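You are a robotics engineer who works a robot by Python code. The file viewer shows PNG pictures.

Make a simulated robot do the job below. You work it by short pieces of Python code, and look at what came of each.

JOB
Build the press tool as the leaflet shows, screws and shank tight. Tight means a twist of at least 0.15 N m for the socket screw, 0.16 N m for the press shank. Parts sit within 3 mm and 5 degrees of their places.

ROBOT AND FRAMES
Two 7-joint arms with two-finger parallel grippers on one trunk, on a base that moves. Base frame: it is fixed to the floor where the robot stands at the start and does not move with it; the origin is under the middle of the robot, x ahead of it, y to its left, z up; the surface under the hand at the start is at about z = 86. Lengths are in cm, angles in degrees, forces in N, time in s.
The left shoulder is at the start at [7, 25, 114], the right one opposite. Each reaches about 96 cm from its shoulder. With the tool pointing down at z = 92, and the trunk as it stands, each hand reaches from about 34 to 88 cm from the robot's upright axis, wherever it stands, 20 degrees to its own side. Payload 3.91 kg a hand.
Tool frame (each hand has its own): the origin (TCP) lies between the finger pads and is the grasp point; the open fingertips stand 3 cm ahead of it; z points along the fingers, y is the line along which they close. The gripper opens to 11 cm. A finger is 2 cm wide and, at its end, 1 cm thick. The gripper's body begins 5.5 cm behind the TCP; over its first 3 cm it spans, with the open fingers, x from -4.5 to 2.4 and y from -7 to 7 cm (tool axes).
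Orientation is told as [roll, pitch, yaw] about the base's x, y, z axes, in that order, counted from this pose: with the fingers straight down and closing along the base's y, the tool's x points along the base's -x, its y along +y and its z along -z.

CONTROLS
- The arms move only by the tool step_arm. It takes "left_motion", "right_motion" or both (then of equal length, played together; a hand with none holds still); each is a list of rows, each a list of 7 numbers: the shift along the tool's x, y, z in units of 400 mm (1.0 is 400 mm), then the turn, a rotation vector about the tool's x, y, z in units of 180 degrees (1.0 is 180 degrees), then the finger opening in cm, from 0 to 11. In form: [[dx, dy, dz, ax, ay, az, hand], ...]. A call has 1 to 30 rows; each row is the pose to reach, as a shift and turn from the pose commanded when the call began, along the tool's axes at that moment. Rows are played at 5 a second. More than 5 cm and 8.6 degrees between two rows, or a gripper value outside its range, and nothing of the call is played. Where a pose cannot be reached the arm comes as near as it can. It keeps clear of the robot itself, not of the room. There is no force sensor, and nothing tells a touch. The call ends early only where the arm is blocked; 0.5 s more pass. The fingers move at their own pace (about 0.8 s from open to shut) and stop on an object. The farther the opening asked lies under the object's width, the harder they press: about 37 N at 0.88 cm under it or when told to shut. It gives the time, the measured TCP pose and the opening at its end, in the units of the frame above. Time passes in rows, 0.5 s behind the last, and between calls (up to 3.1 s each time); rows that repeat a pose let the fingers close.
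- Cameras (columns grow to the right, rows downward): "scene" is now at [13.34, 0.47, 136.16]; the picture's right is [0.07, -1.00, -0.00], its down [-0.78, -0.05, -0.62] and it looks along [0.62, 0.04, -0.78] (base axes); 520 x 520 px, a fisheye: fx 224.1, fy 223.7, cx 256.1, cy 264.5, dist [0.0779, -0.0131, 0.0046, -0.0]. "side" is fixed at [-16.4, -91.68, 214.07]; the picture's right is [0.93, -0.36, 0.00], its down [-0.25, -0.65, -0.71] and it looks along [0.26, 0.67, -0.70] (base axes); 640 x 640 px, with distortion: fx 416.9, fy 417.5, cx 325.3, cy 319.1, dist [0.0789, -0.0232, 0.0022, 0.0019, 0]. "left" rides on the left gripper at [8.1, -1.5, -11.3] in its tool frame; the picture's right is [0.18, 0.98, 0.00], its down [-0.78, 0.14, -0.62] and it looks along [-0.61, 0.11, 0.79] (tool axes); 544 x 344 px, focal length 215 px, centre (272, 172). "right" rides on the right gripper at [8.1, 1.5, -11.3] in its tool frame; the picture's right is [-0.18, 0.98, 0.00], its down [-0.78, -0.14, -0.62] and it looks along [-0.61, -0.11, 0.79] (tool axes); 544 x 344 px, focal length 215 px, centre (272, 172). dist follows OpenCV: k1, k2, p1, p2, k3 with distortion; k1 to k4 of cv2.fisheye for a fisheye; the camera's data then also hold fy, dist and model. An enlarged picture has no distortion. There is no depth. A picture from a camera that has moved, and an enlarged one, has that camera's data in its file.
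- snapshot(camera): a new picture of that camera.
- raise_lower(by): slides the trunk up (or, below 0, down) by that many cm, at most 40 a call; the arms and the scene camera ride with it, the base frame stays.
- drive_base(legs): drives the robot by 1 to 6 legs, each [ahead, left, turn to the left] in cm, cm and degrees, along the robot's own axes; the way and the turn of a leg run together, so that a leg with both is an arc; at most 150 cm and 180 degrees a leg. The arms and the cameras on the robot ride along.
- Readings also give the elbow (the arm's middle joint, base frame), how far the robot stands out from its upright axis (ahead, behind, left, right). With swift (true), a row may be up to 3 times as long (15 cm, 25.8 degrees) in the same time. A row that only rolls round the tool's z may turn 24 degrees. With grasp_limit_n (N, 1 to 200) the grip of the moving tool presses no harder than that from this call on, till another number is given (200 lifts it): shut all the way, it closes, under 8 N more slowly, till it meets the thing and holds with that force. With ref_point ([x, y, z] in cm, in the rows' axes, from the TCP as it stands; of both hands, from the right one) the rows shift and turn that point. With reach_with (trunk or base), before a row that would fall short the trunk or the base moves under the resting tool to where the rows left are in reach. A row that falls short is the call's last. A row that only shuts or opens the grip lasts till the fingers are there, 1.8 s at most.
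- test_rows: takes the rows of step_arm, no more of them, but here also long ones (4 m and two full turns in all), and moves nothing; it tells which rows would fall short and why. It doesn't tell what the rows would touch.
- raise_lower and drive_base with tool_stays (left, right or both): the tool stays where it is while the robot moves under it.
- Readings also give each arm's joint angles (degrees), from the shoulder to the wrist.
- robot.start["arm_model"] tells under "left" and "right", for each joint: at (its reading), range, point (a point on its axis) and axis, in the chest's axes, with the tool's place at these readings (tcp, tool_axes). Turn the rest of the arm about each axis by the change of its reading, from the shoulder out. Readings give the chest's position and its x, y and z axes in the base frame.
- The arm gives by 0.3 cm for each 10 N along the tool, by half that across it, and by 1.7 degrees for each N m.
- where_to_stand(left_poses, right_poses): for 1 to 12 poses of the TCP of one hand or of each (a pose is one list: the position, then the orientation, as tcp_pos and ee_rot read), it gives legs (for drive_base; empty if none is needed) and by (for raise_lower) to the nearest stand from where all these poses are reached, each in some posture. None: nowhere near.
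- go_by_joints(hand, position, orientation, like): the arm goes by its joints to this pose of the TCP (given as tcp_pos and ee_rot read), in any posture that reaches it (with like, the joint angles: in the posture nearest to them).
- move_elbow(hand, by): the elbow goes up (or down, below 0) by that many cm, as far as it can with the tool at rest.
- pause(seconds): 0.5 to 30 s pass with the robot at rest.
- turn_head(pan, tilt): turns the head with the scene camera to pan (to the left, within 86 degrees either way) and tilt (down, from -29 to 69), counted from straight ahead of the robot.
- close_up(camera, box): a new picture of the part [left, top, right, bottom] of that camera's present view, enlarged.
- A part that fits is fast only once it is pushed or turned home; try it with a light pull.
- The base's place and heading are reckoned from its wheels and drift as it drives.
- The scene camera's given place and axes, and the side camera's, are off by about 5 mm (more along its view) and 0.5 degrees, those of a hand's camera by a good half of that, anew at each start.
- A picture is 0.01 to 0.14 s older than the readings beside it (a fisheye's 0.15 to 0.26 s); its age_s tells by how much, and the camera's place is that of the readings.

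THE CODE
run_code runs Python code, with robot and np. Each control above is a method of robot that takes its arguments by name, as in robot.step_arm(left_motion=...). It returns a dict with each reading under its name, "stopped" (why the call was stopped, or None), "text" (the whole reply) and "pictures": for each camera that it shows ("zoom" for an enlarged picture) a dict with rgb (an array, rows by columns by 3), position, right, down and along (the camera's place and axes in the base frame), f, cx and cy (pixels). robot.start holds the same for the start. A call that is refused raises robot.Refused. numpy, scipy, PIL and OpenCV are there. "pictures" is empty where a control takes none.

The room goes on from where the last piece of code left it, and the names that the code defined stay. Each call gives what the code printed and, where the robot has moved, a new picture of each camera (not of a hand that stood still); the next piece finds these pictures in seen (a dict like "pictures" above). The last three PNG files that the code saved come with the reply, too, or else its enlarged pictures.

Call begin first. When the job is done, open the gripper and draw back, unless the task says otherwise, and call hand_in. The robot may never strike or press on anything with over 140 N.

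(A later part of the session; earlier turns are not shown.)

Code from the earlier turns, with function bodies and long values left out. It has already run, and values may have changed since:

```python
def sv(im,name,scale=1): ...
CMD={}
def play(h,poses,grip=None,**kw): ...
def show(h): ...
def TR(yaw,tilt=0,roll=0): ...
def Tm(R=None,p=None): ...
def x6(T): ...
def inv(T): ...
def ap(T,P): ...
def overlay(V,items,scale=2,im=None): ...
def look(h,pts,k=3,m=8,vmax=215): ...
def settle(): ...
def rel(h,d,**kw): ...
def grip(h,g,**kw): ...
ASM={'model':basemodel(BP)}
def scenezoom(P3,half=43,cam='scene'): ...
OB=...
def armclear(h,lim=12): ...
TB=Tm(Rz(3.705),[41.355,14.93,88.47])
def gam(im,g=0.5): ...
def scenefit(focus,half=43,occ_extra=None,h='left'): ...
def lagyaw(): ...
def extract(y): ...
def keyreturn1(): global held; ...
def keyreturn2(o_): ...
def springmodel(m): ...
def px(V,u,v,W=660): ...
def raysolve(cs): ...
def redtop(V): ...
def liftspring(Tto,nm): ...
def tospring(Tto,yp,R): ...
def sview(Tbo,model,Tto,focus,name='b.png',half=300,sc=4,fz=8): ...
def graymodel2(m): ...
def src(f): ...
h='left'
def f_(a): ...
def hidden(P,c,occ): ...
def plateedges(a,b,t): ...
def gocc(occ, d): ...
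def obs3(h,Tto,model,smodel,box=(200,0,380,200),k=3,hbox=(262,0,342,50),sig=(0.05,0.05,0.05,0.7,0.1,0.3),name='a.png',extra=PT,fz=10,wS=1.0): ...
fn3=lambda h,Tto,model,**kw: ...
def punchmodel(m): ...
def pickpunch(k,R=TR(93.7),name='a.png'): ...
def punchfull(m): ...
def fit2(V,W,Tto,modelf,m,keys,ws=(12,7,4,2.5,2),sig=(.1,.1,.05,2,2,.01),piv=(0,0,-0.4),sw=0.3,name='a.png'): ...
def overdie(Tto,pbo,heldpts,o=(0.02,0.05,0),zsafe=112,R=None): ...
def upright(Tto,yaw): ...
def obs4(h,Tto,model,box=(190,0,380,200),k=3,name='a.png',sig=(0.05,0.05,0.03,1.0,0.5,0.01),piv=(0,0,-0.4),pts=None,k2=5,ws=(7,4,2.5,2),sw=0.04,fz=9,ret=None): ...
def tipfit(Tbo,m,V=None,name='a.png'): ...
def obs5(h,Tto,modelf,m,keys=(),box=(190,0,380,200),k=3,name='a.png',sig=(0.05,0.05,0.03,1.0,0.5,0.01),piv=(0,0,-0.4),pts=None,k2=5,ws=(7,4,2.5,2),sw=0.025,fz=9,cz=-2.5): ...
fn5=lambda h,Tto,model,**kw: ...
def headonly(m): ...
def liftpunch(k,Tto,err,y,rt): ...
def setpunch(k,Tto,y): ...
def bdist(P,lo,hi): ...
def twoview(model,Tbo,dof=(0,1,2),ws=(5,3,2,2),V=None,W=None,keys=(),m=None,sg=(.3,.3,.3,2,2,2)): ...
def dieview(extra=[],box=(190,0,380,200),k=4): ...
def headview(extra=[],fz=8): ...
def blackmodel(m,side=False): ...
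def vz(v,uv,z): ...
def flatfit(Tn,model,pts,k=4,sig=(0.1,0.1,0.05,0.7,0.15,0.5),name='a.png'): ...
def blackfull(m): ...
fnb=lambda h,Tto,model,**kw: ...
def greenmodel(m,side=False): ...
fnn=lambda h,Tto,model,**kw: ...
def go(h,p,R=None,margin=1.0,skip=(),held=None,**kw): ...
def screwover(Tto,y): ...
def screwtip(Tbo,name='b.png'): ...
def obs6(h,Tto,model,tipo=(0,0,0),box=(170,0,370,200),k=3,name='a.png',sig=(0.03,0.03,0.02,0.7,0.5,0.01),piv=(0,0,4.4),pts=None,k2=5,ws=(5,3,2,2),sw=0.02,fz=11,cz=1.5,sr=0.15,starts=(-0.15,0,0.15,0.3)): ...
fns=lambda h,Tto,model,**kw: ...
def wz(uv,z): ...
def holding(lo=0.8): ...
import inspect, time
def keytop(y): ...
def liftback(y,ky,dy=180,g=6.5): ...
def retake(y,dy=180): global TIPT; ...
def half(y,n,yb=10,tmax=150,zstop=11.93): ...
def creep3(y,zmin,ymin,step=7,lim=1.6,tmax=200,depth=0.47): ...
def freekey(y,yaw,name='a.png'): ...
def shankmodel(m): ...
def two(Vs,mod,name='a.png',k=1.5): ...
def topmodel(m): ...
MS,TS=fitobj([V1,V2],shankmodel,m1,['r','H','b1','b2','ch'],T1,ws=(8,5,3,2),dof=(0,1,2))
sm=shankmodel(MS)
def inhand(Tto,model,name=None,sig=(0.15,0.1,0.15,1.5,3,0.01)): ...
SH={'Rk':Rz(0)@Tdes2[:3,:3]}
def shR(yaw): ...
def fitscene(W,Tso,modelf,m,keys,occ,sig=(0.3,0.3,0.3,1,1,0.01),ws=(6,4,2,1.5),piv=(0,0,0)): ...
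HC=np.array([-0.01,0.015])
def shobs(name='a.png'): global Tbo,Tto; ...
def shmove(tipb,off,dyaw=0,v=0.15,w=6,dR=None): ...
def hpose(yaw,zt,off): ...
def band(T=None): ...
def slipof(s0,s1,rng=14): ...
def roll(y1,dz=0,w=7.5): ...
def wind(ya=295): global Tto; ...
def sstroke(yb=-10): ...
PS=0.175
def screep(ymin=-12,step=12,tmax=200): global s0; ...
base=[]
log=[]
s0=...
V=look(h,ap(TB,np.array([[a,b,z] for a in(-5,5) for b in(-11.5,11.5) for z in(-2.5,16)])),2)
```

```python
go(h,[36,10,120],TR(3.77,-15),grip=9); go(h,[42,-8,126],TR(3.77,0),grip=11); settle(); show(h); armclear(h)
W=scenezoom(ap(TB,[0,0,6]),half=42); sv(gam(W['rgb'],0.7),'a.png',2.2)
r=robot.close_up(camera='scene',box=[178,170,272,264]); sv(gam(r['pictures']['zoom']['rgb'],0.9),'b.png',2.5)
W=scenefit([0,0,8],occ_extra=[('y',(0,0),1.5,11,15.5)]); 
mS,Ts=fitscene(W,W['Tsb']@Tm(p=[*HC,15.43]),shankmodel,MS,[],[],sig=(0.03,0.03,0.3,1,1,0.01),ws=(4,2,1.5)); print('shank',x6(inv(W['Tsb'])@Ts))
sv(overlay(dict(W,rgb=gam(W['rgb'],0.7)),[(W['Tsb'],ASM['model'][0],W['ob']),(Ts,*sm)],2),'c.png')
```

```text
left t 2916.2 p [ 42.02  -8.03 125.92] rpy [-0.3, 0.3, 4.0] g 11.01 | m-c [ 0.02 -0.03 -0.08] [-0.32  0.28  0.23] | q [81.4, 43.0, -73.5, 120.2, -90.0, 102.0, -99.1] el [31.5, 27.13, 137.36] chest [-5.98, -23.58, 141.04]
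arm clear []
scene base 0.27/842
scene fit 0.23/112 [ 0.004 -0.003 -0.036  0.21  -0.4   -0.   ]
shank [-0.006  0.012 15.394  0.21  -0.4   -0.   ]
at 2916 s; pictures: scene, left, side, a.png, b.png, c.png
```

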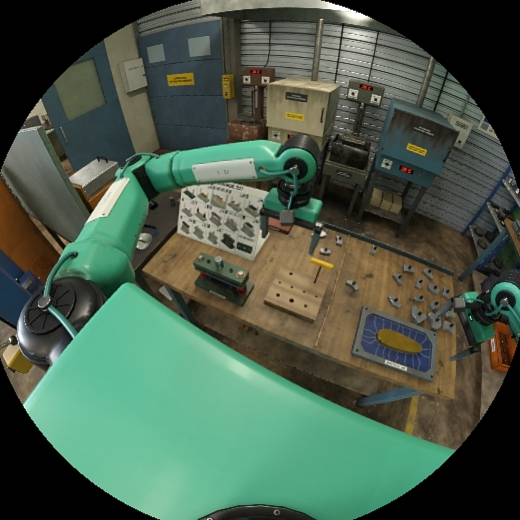

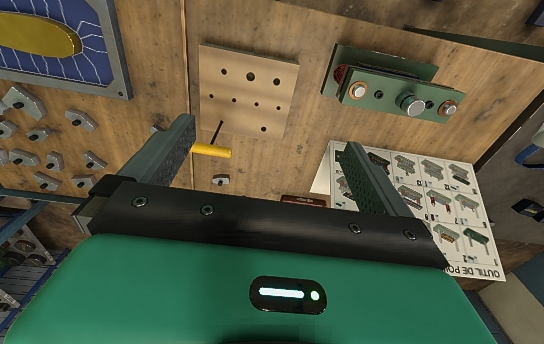

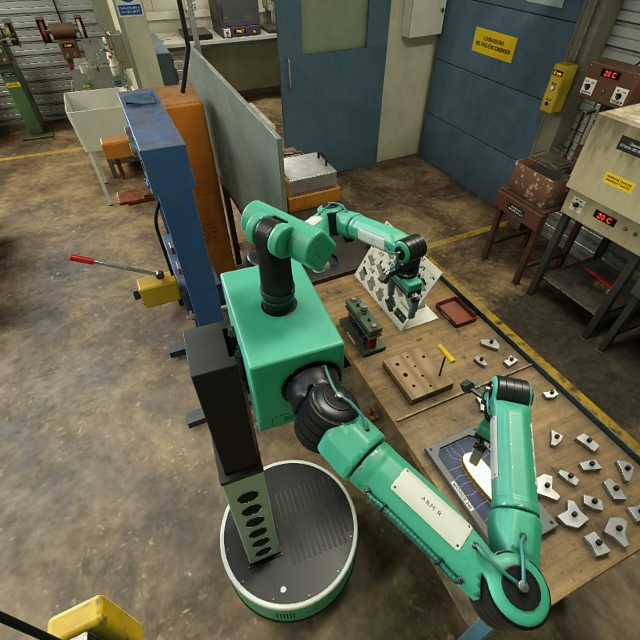

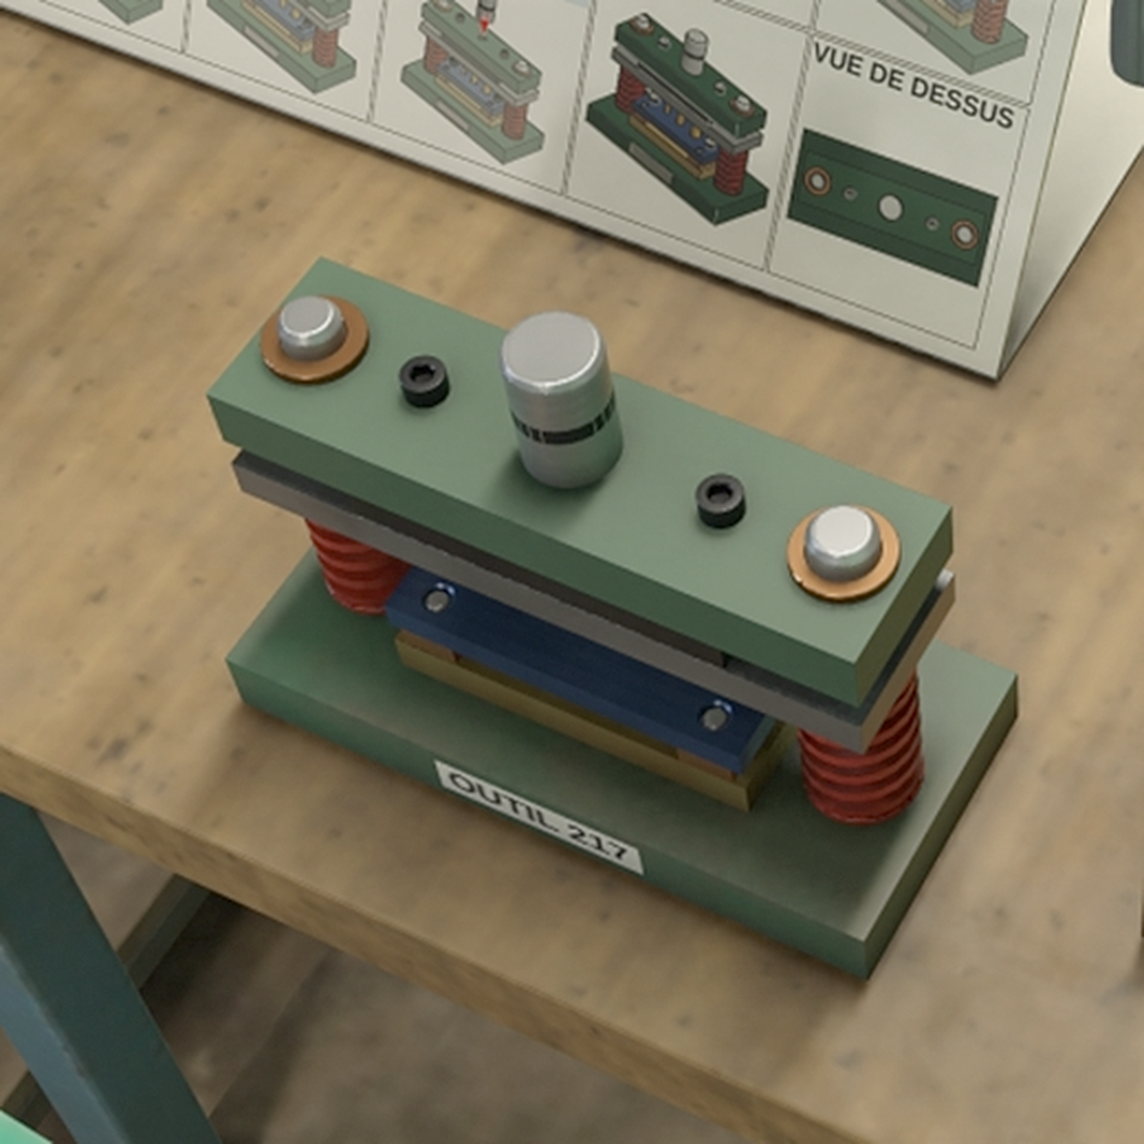

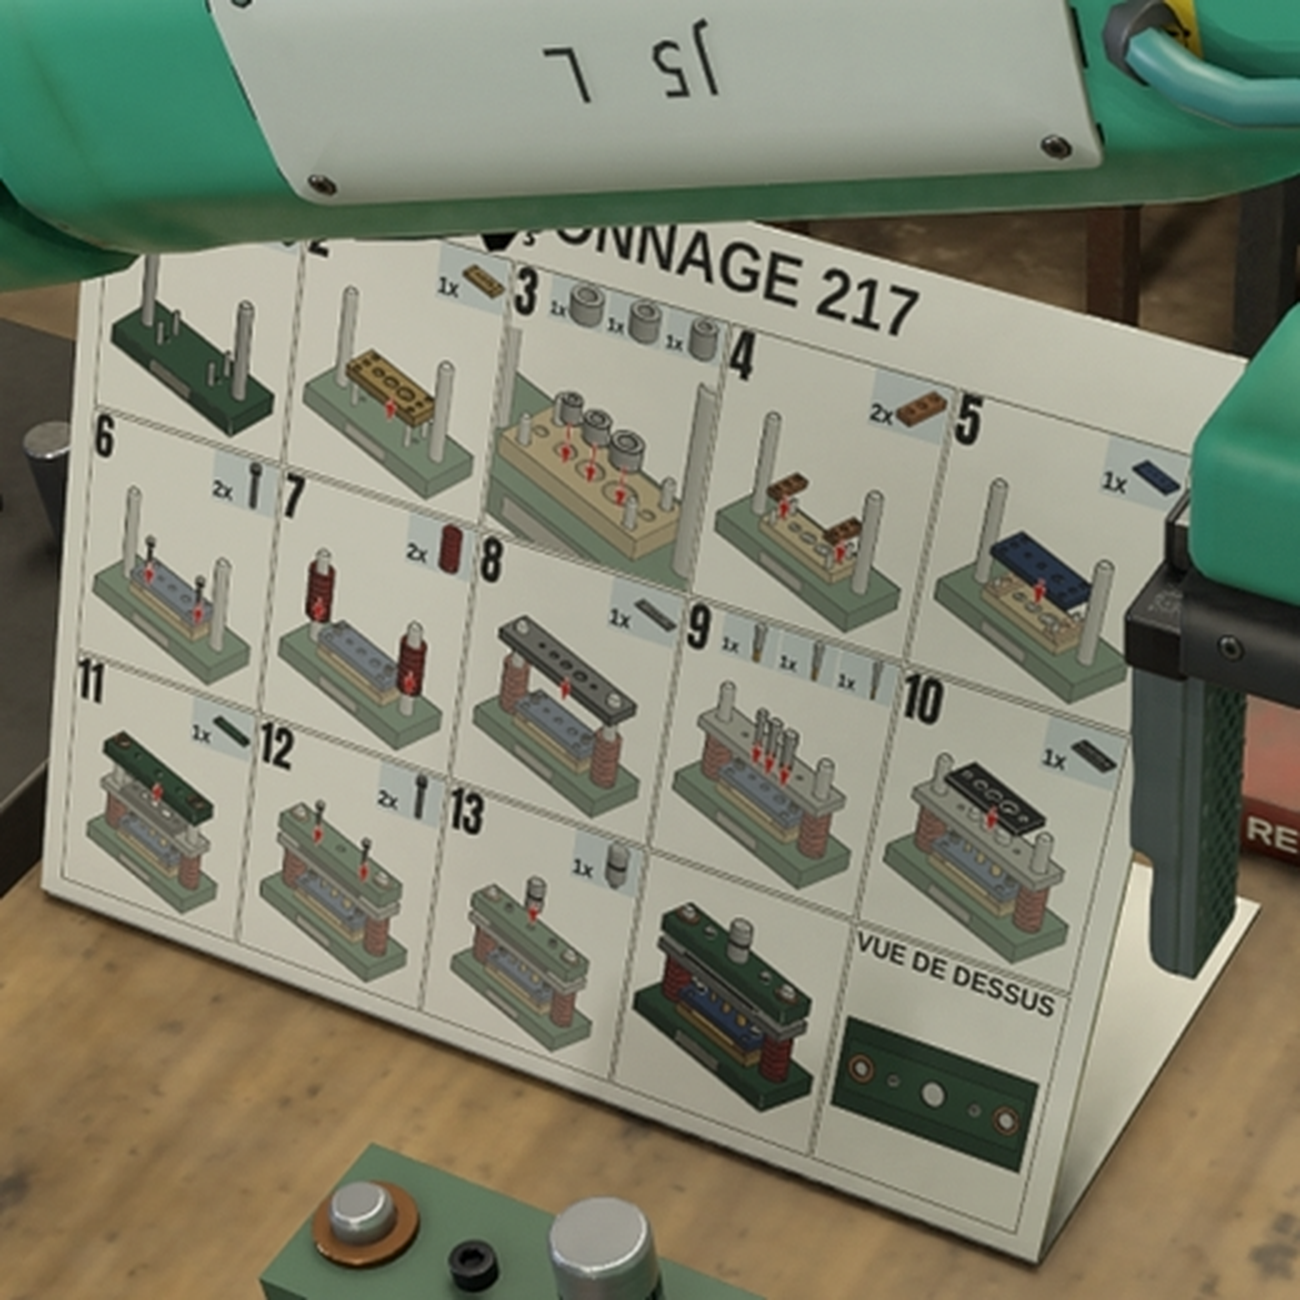

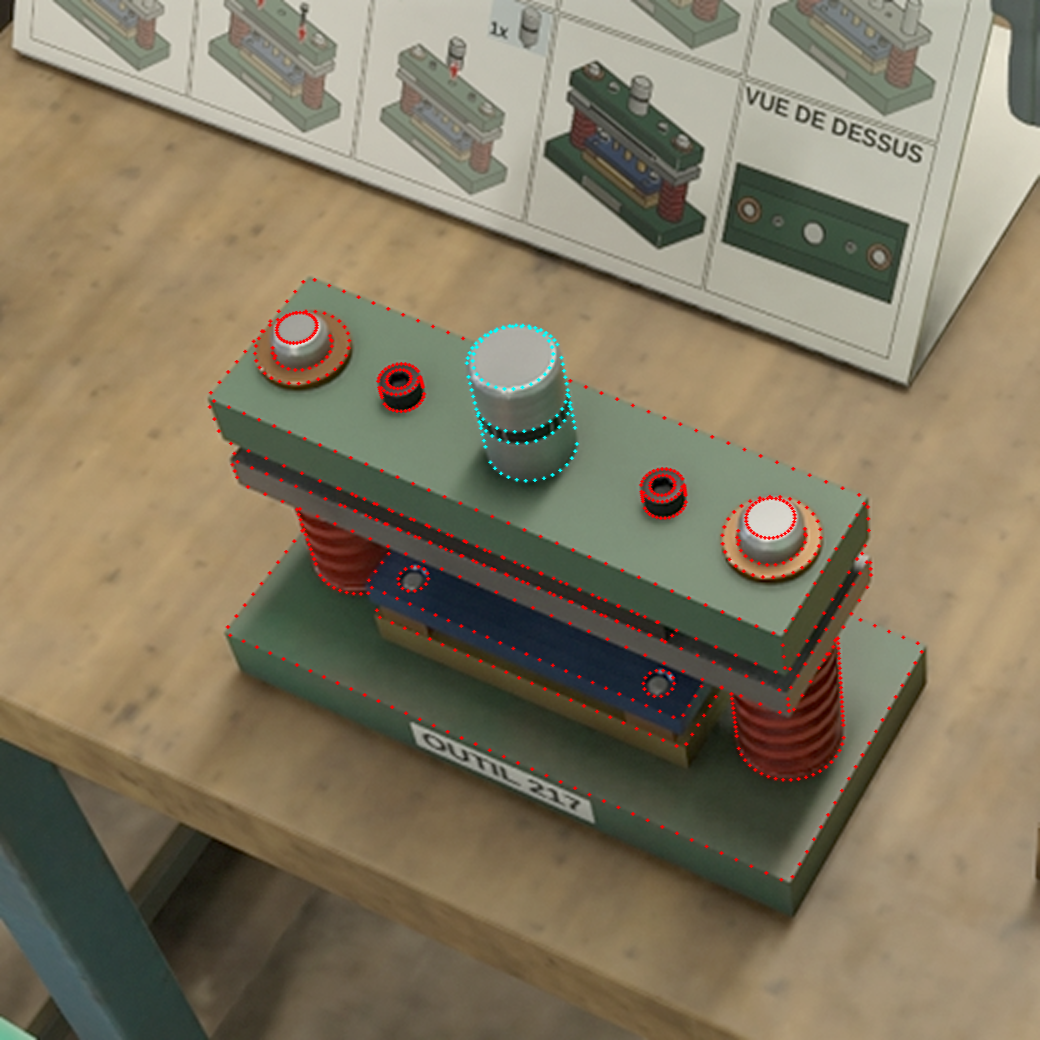

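```python
robot.pause(seconds=3)
a=robot.start['pictures']['side']['rgb']; b=robot.snapshot(camera='side')['pictures']['side']['rgb']
sv(np.concatenate([a,b],1),'a.png',1.5)
sv(np.concatenate([a[200:600,300:640],b[200:600,300:640]],1),'b.png',2.7)
r=robot.pause(seconds=0.5); print(r['left_grip_width'],r['right_grip_width'],r['left_tcp_pos'],r['right_tcp_pos'])
```

```text
11.01 11.02 [42.02, -8.01, 125.92] [40.86, -55.39, 118.8]
at 2920 s; pictures: scene, side, a.png, b.png
```

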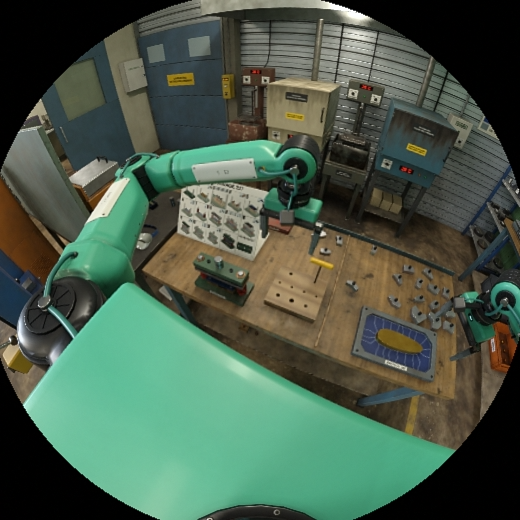

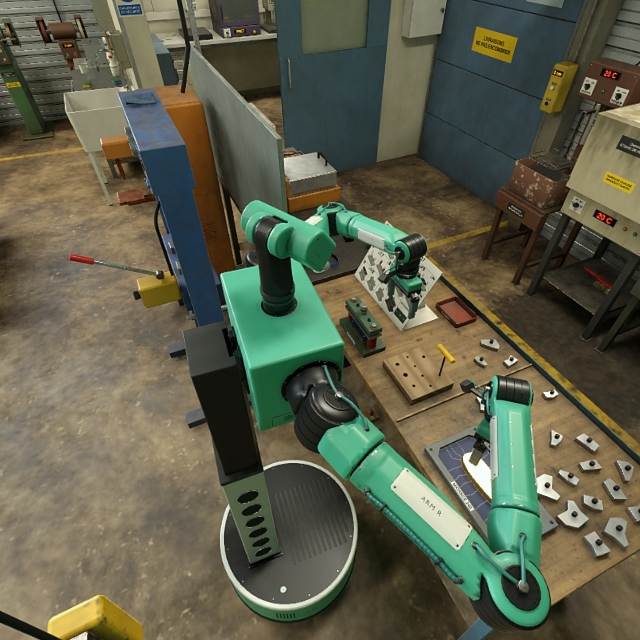

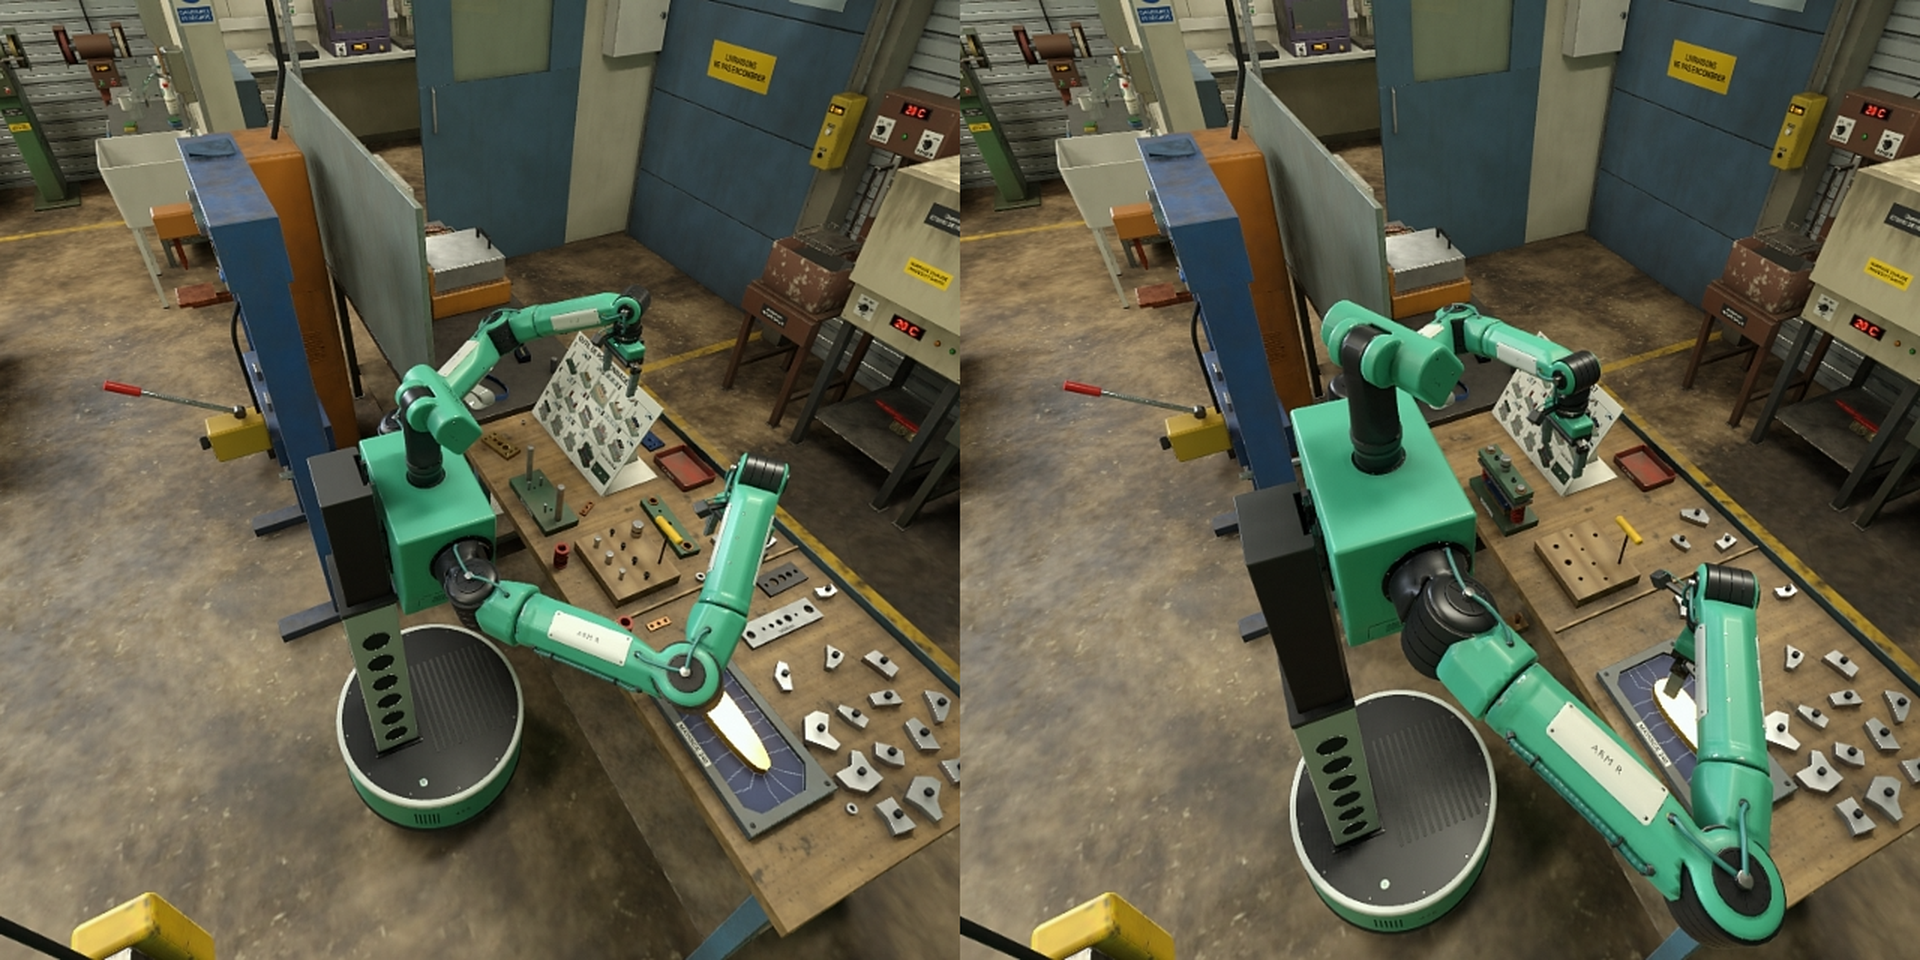

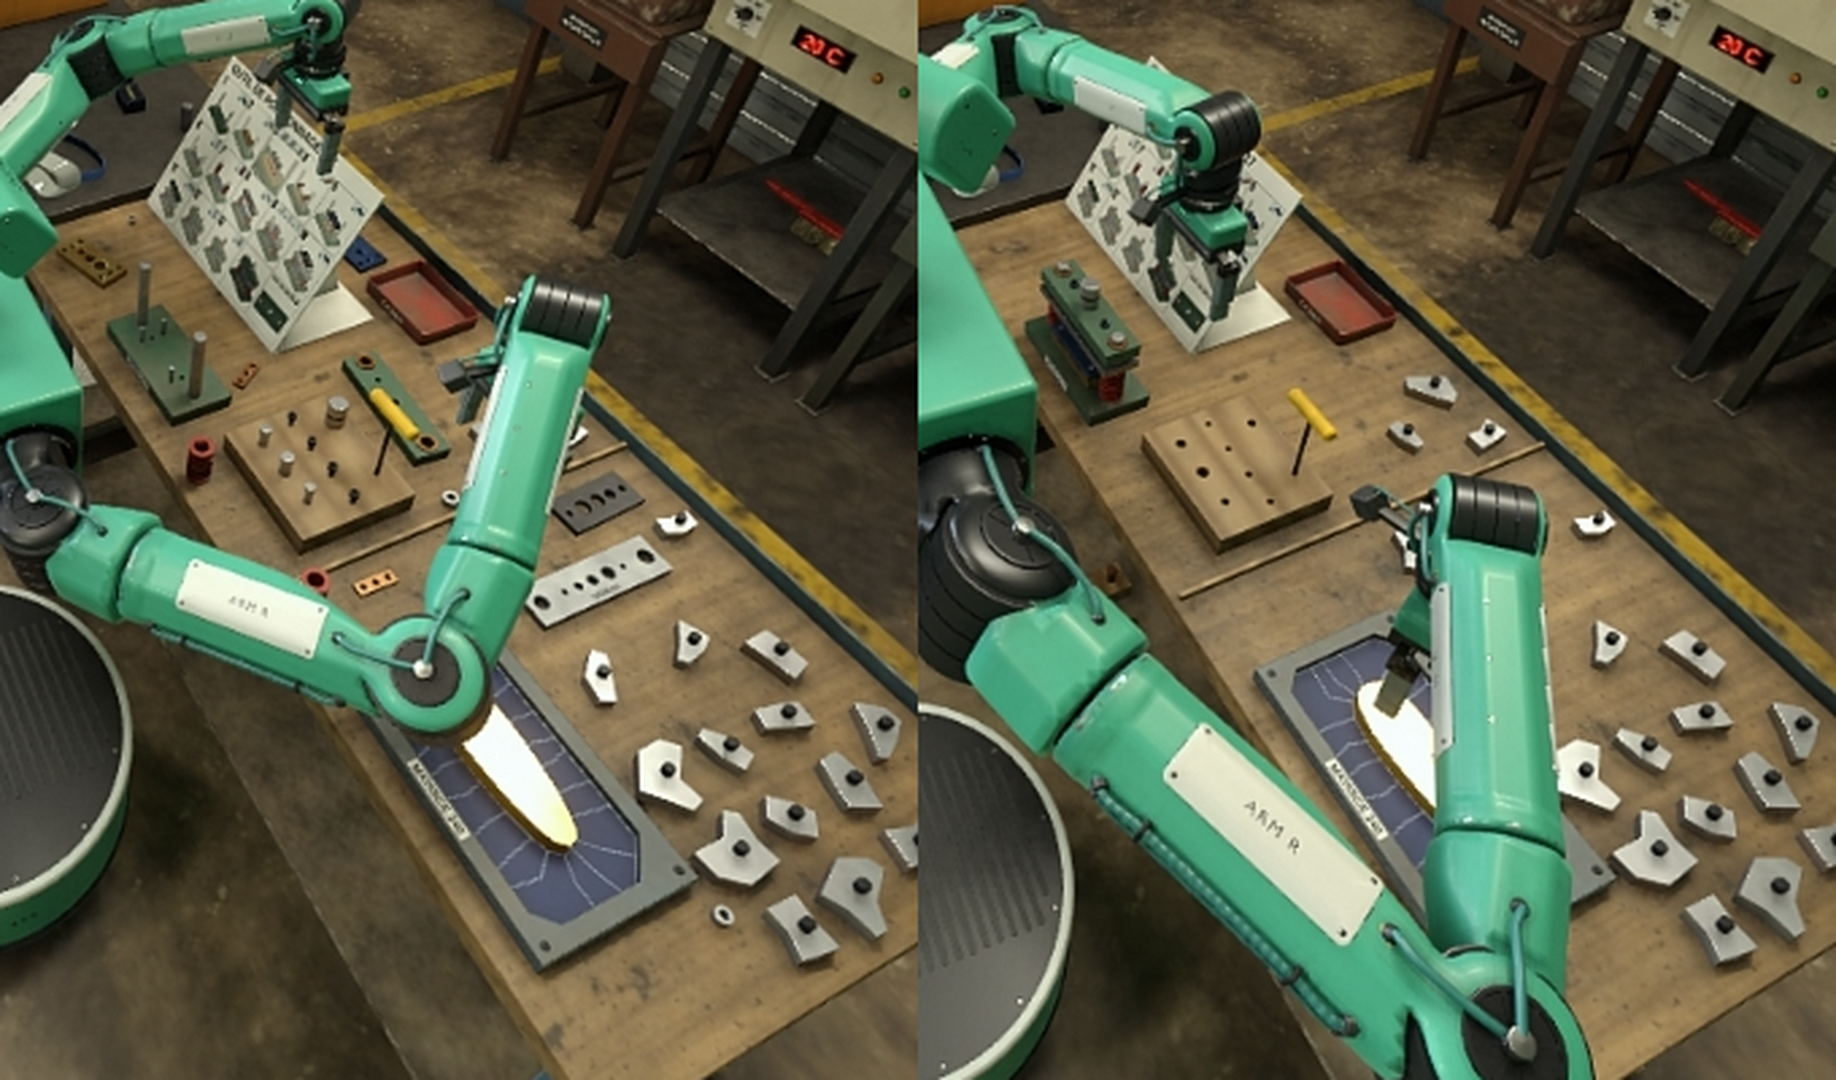

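Request:
hand_in()

```text
Handed in.
```

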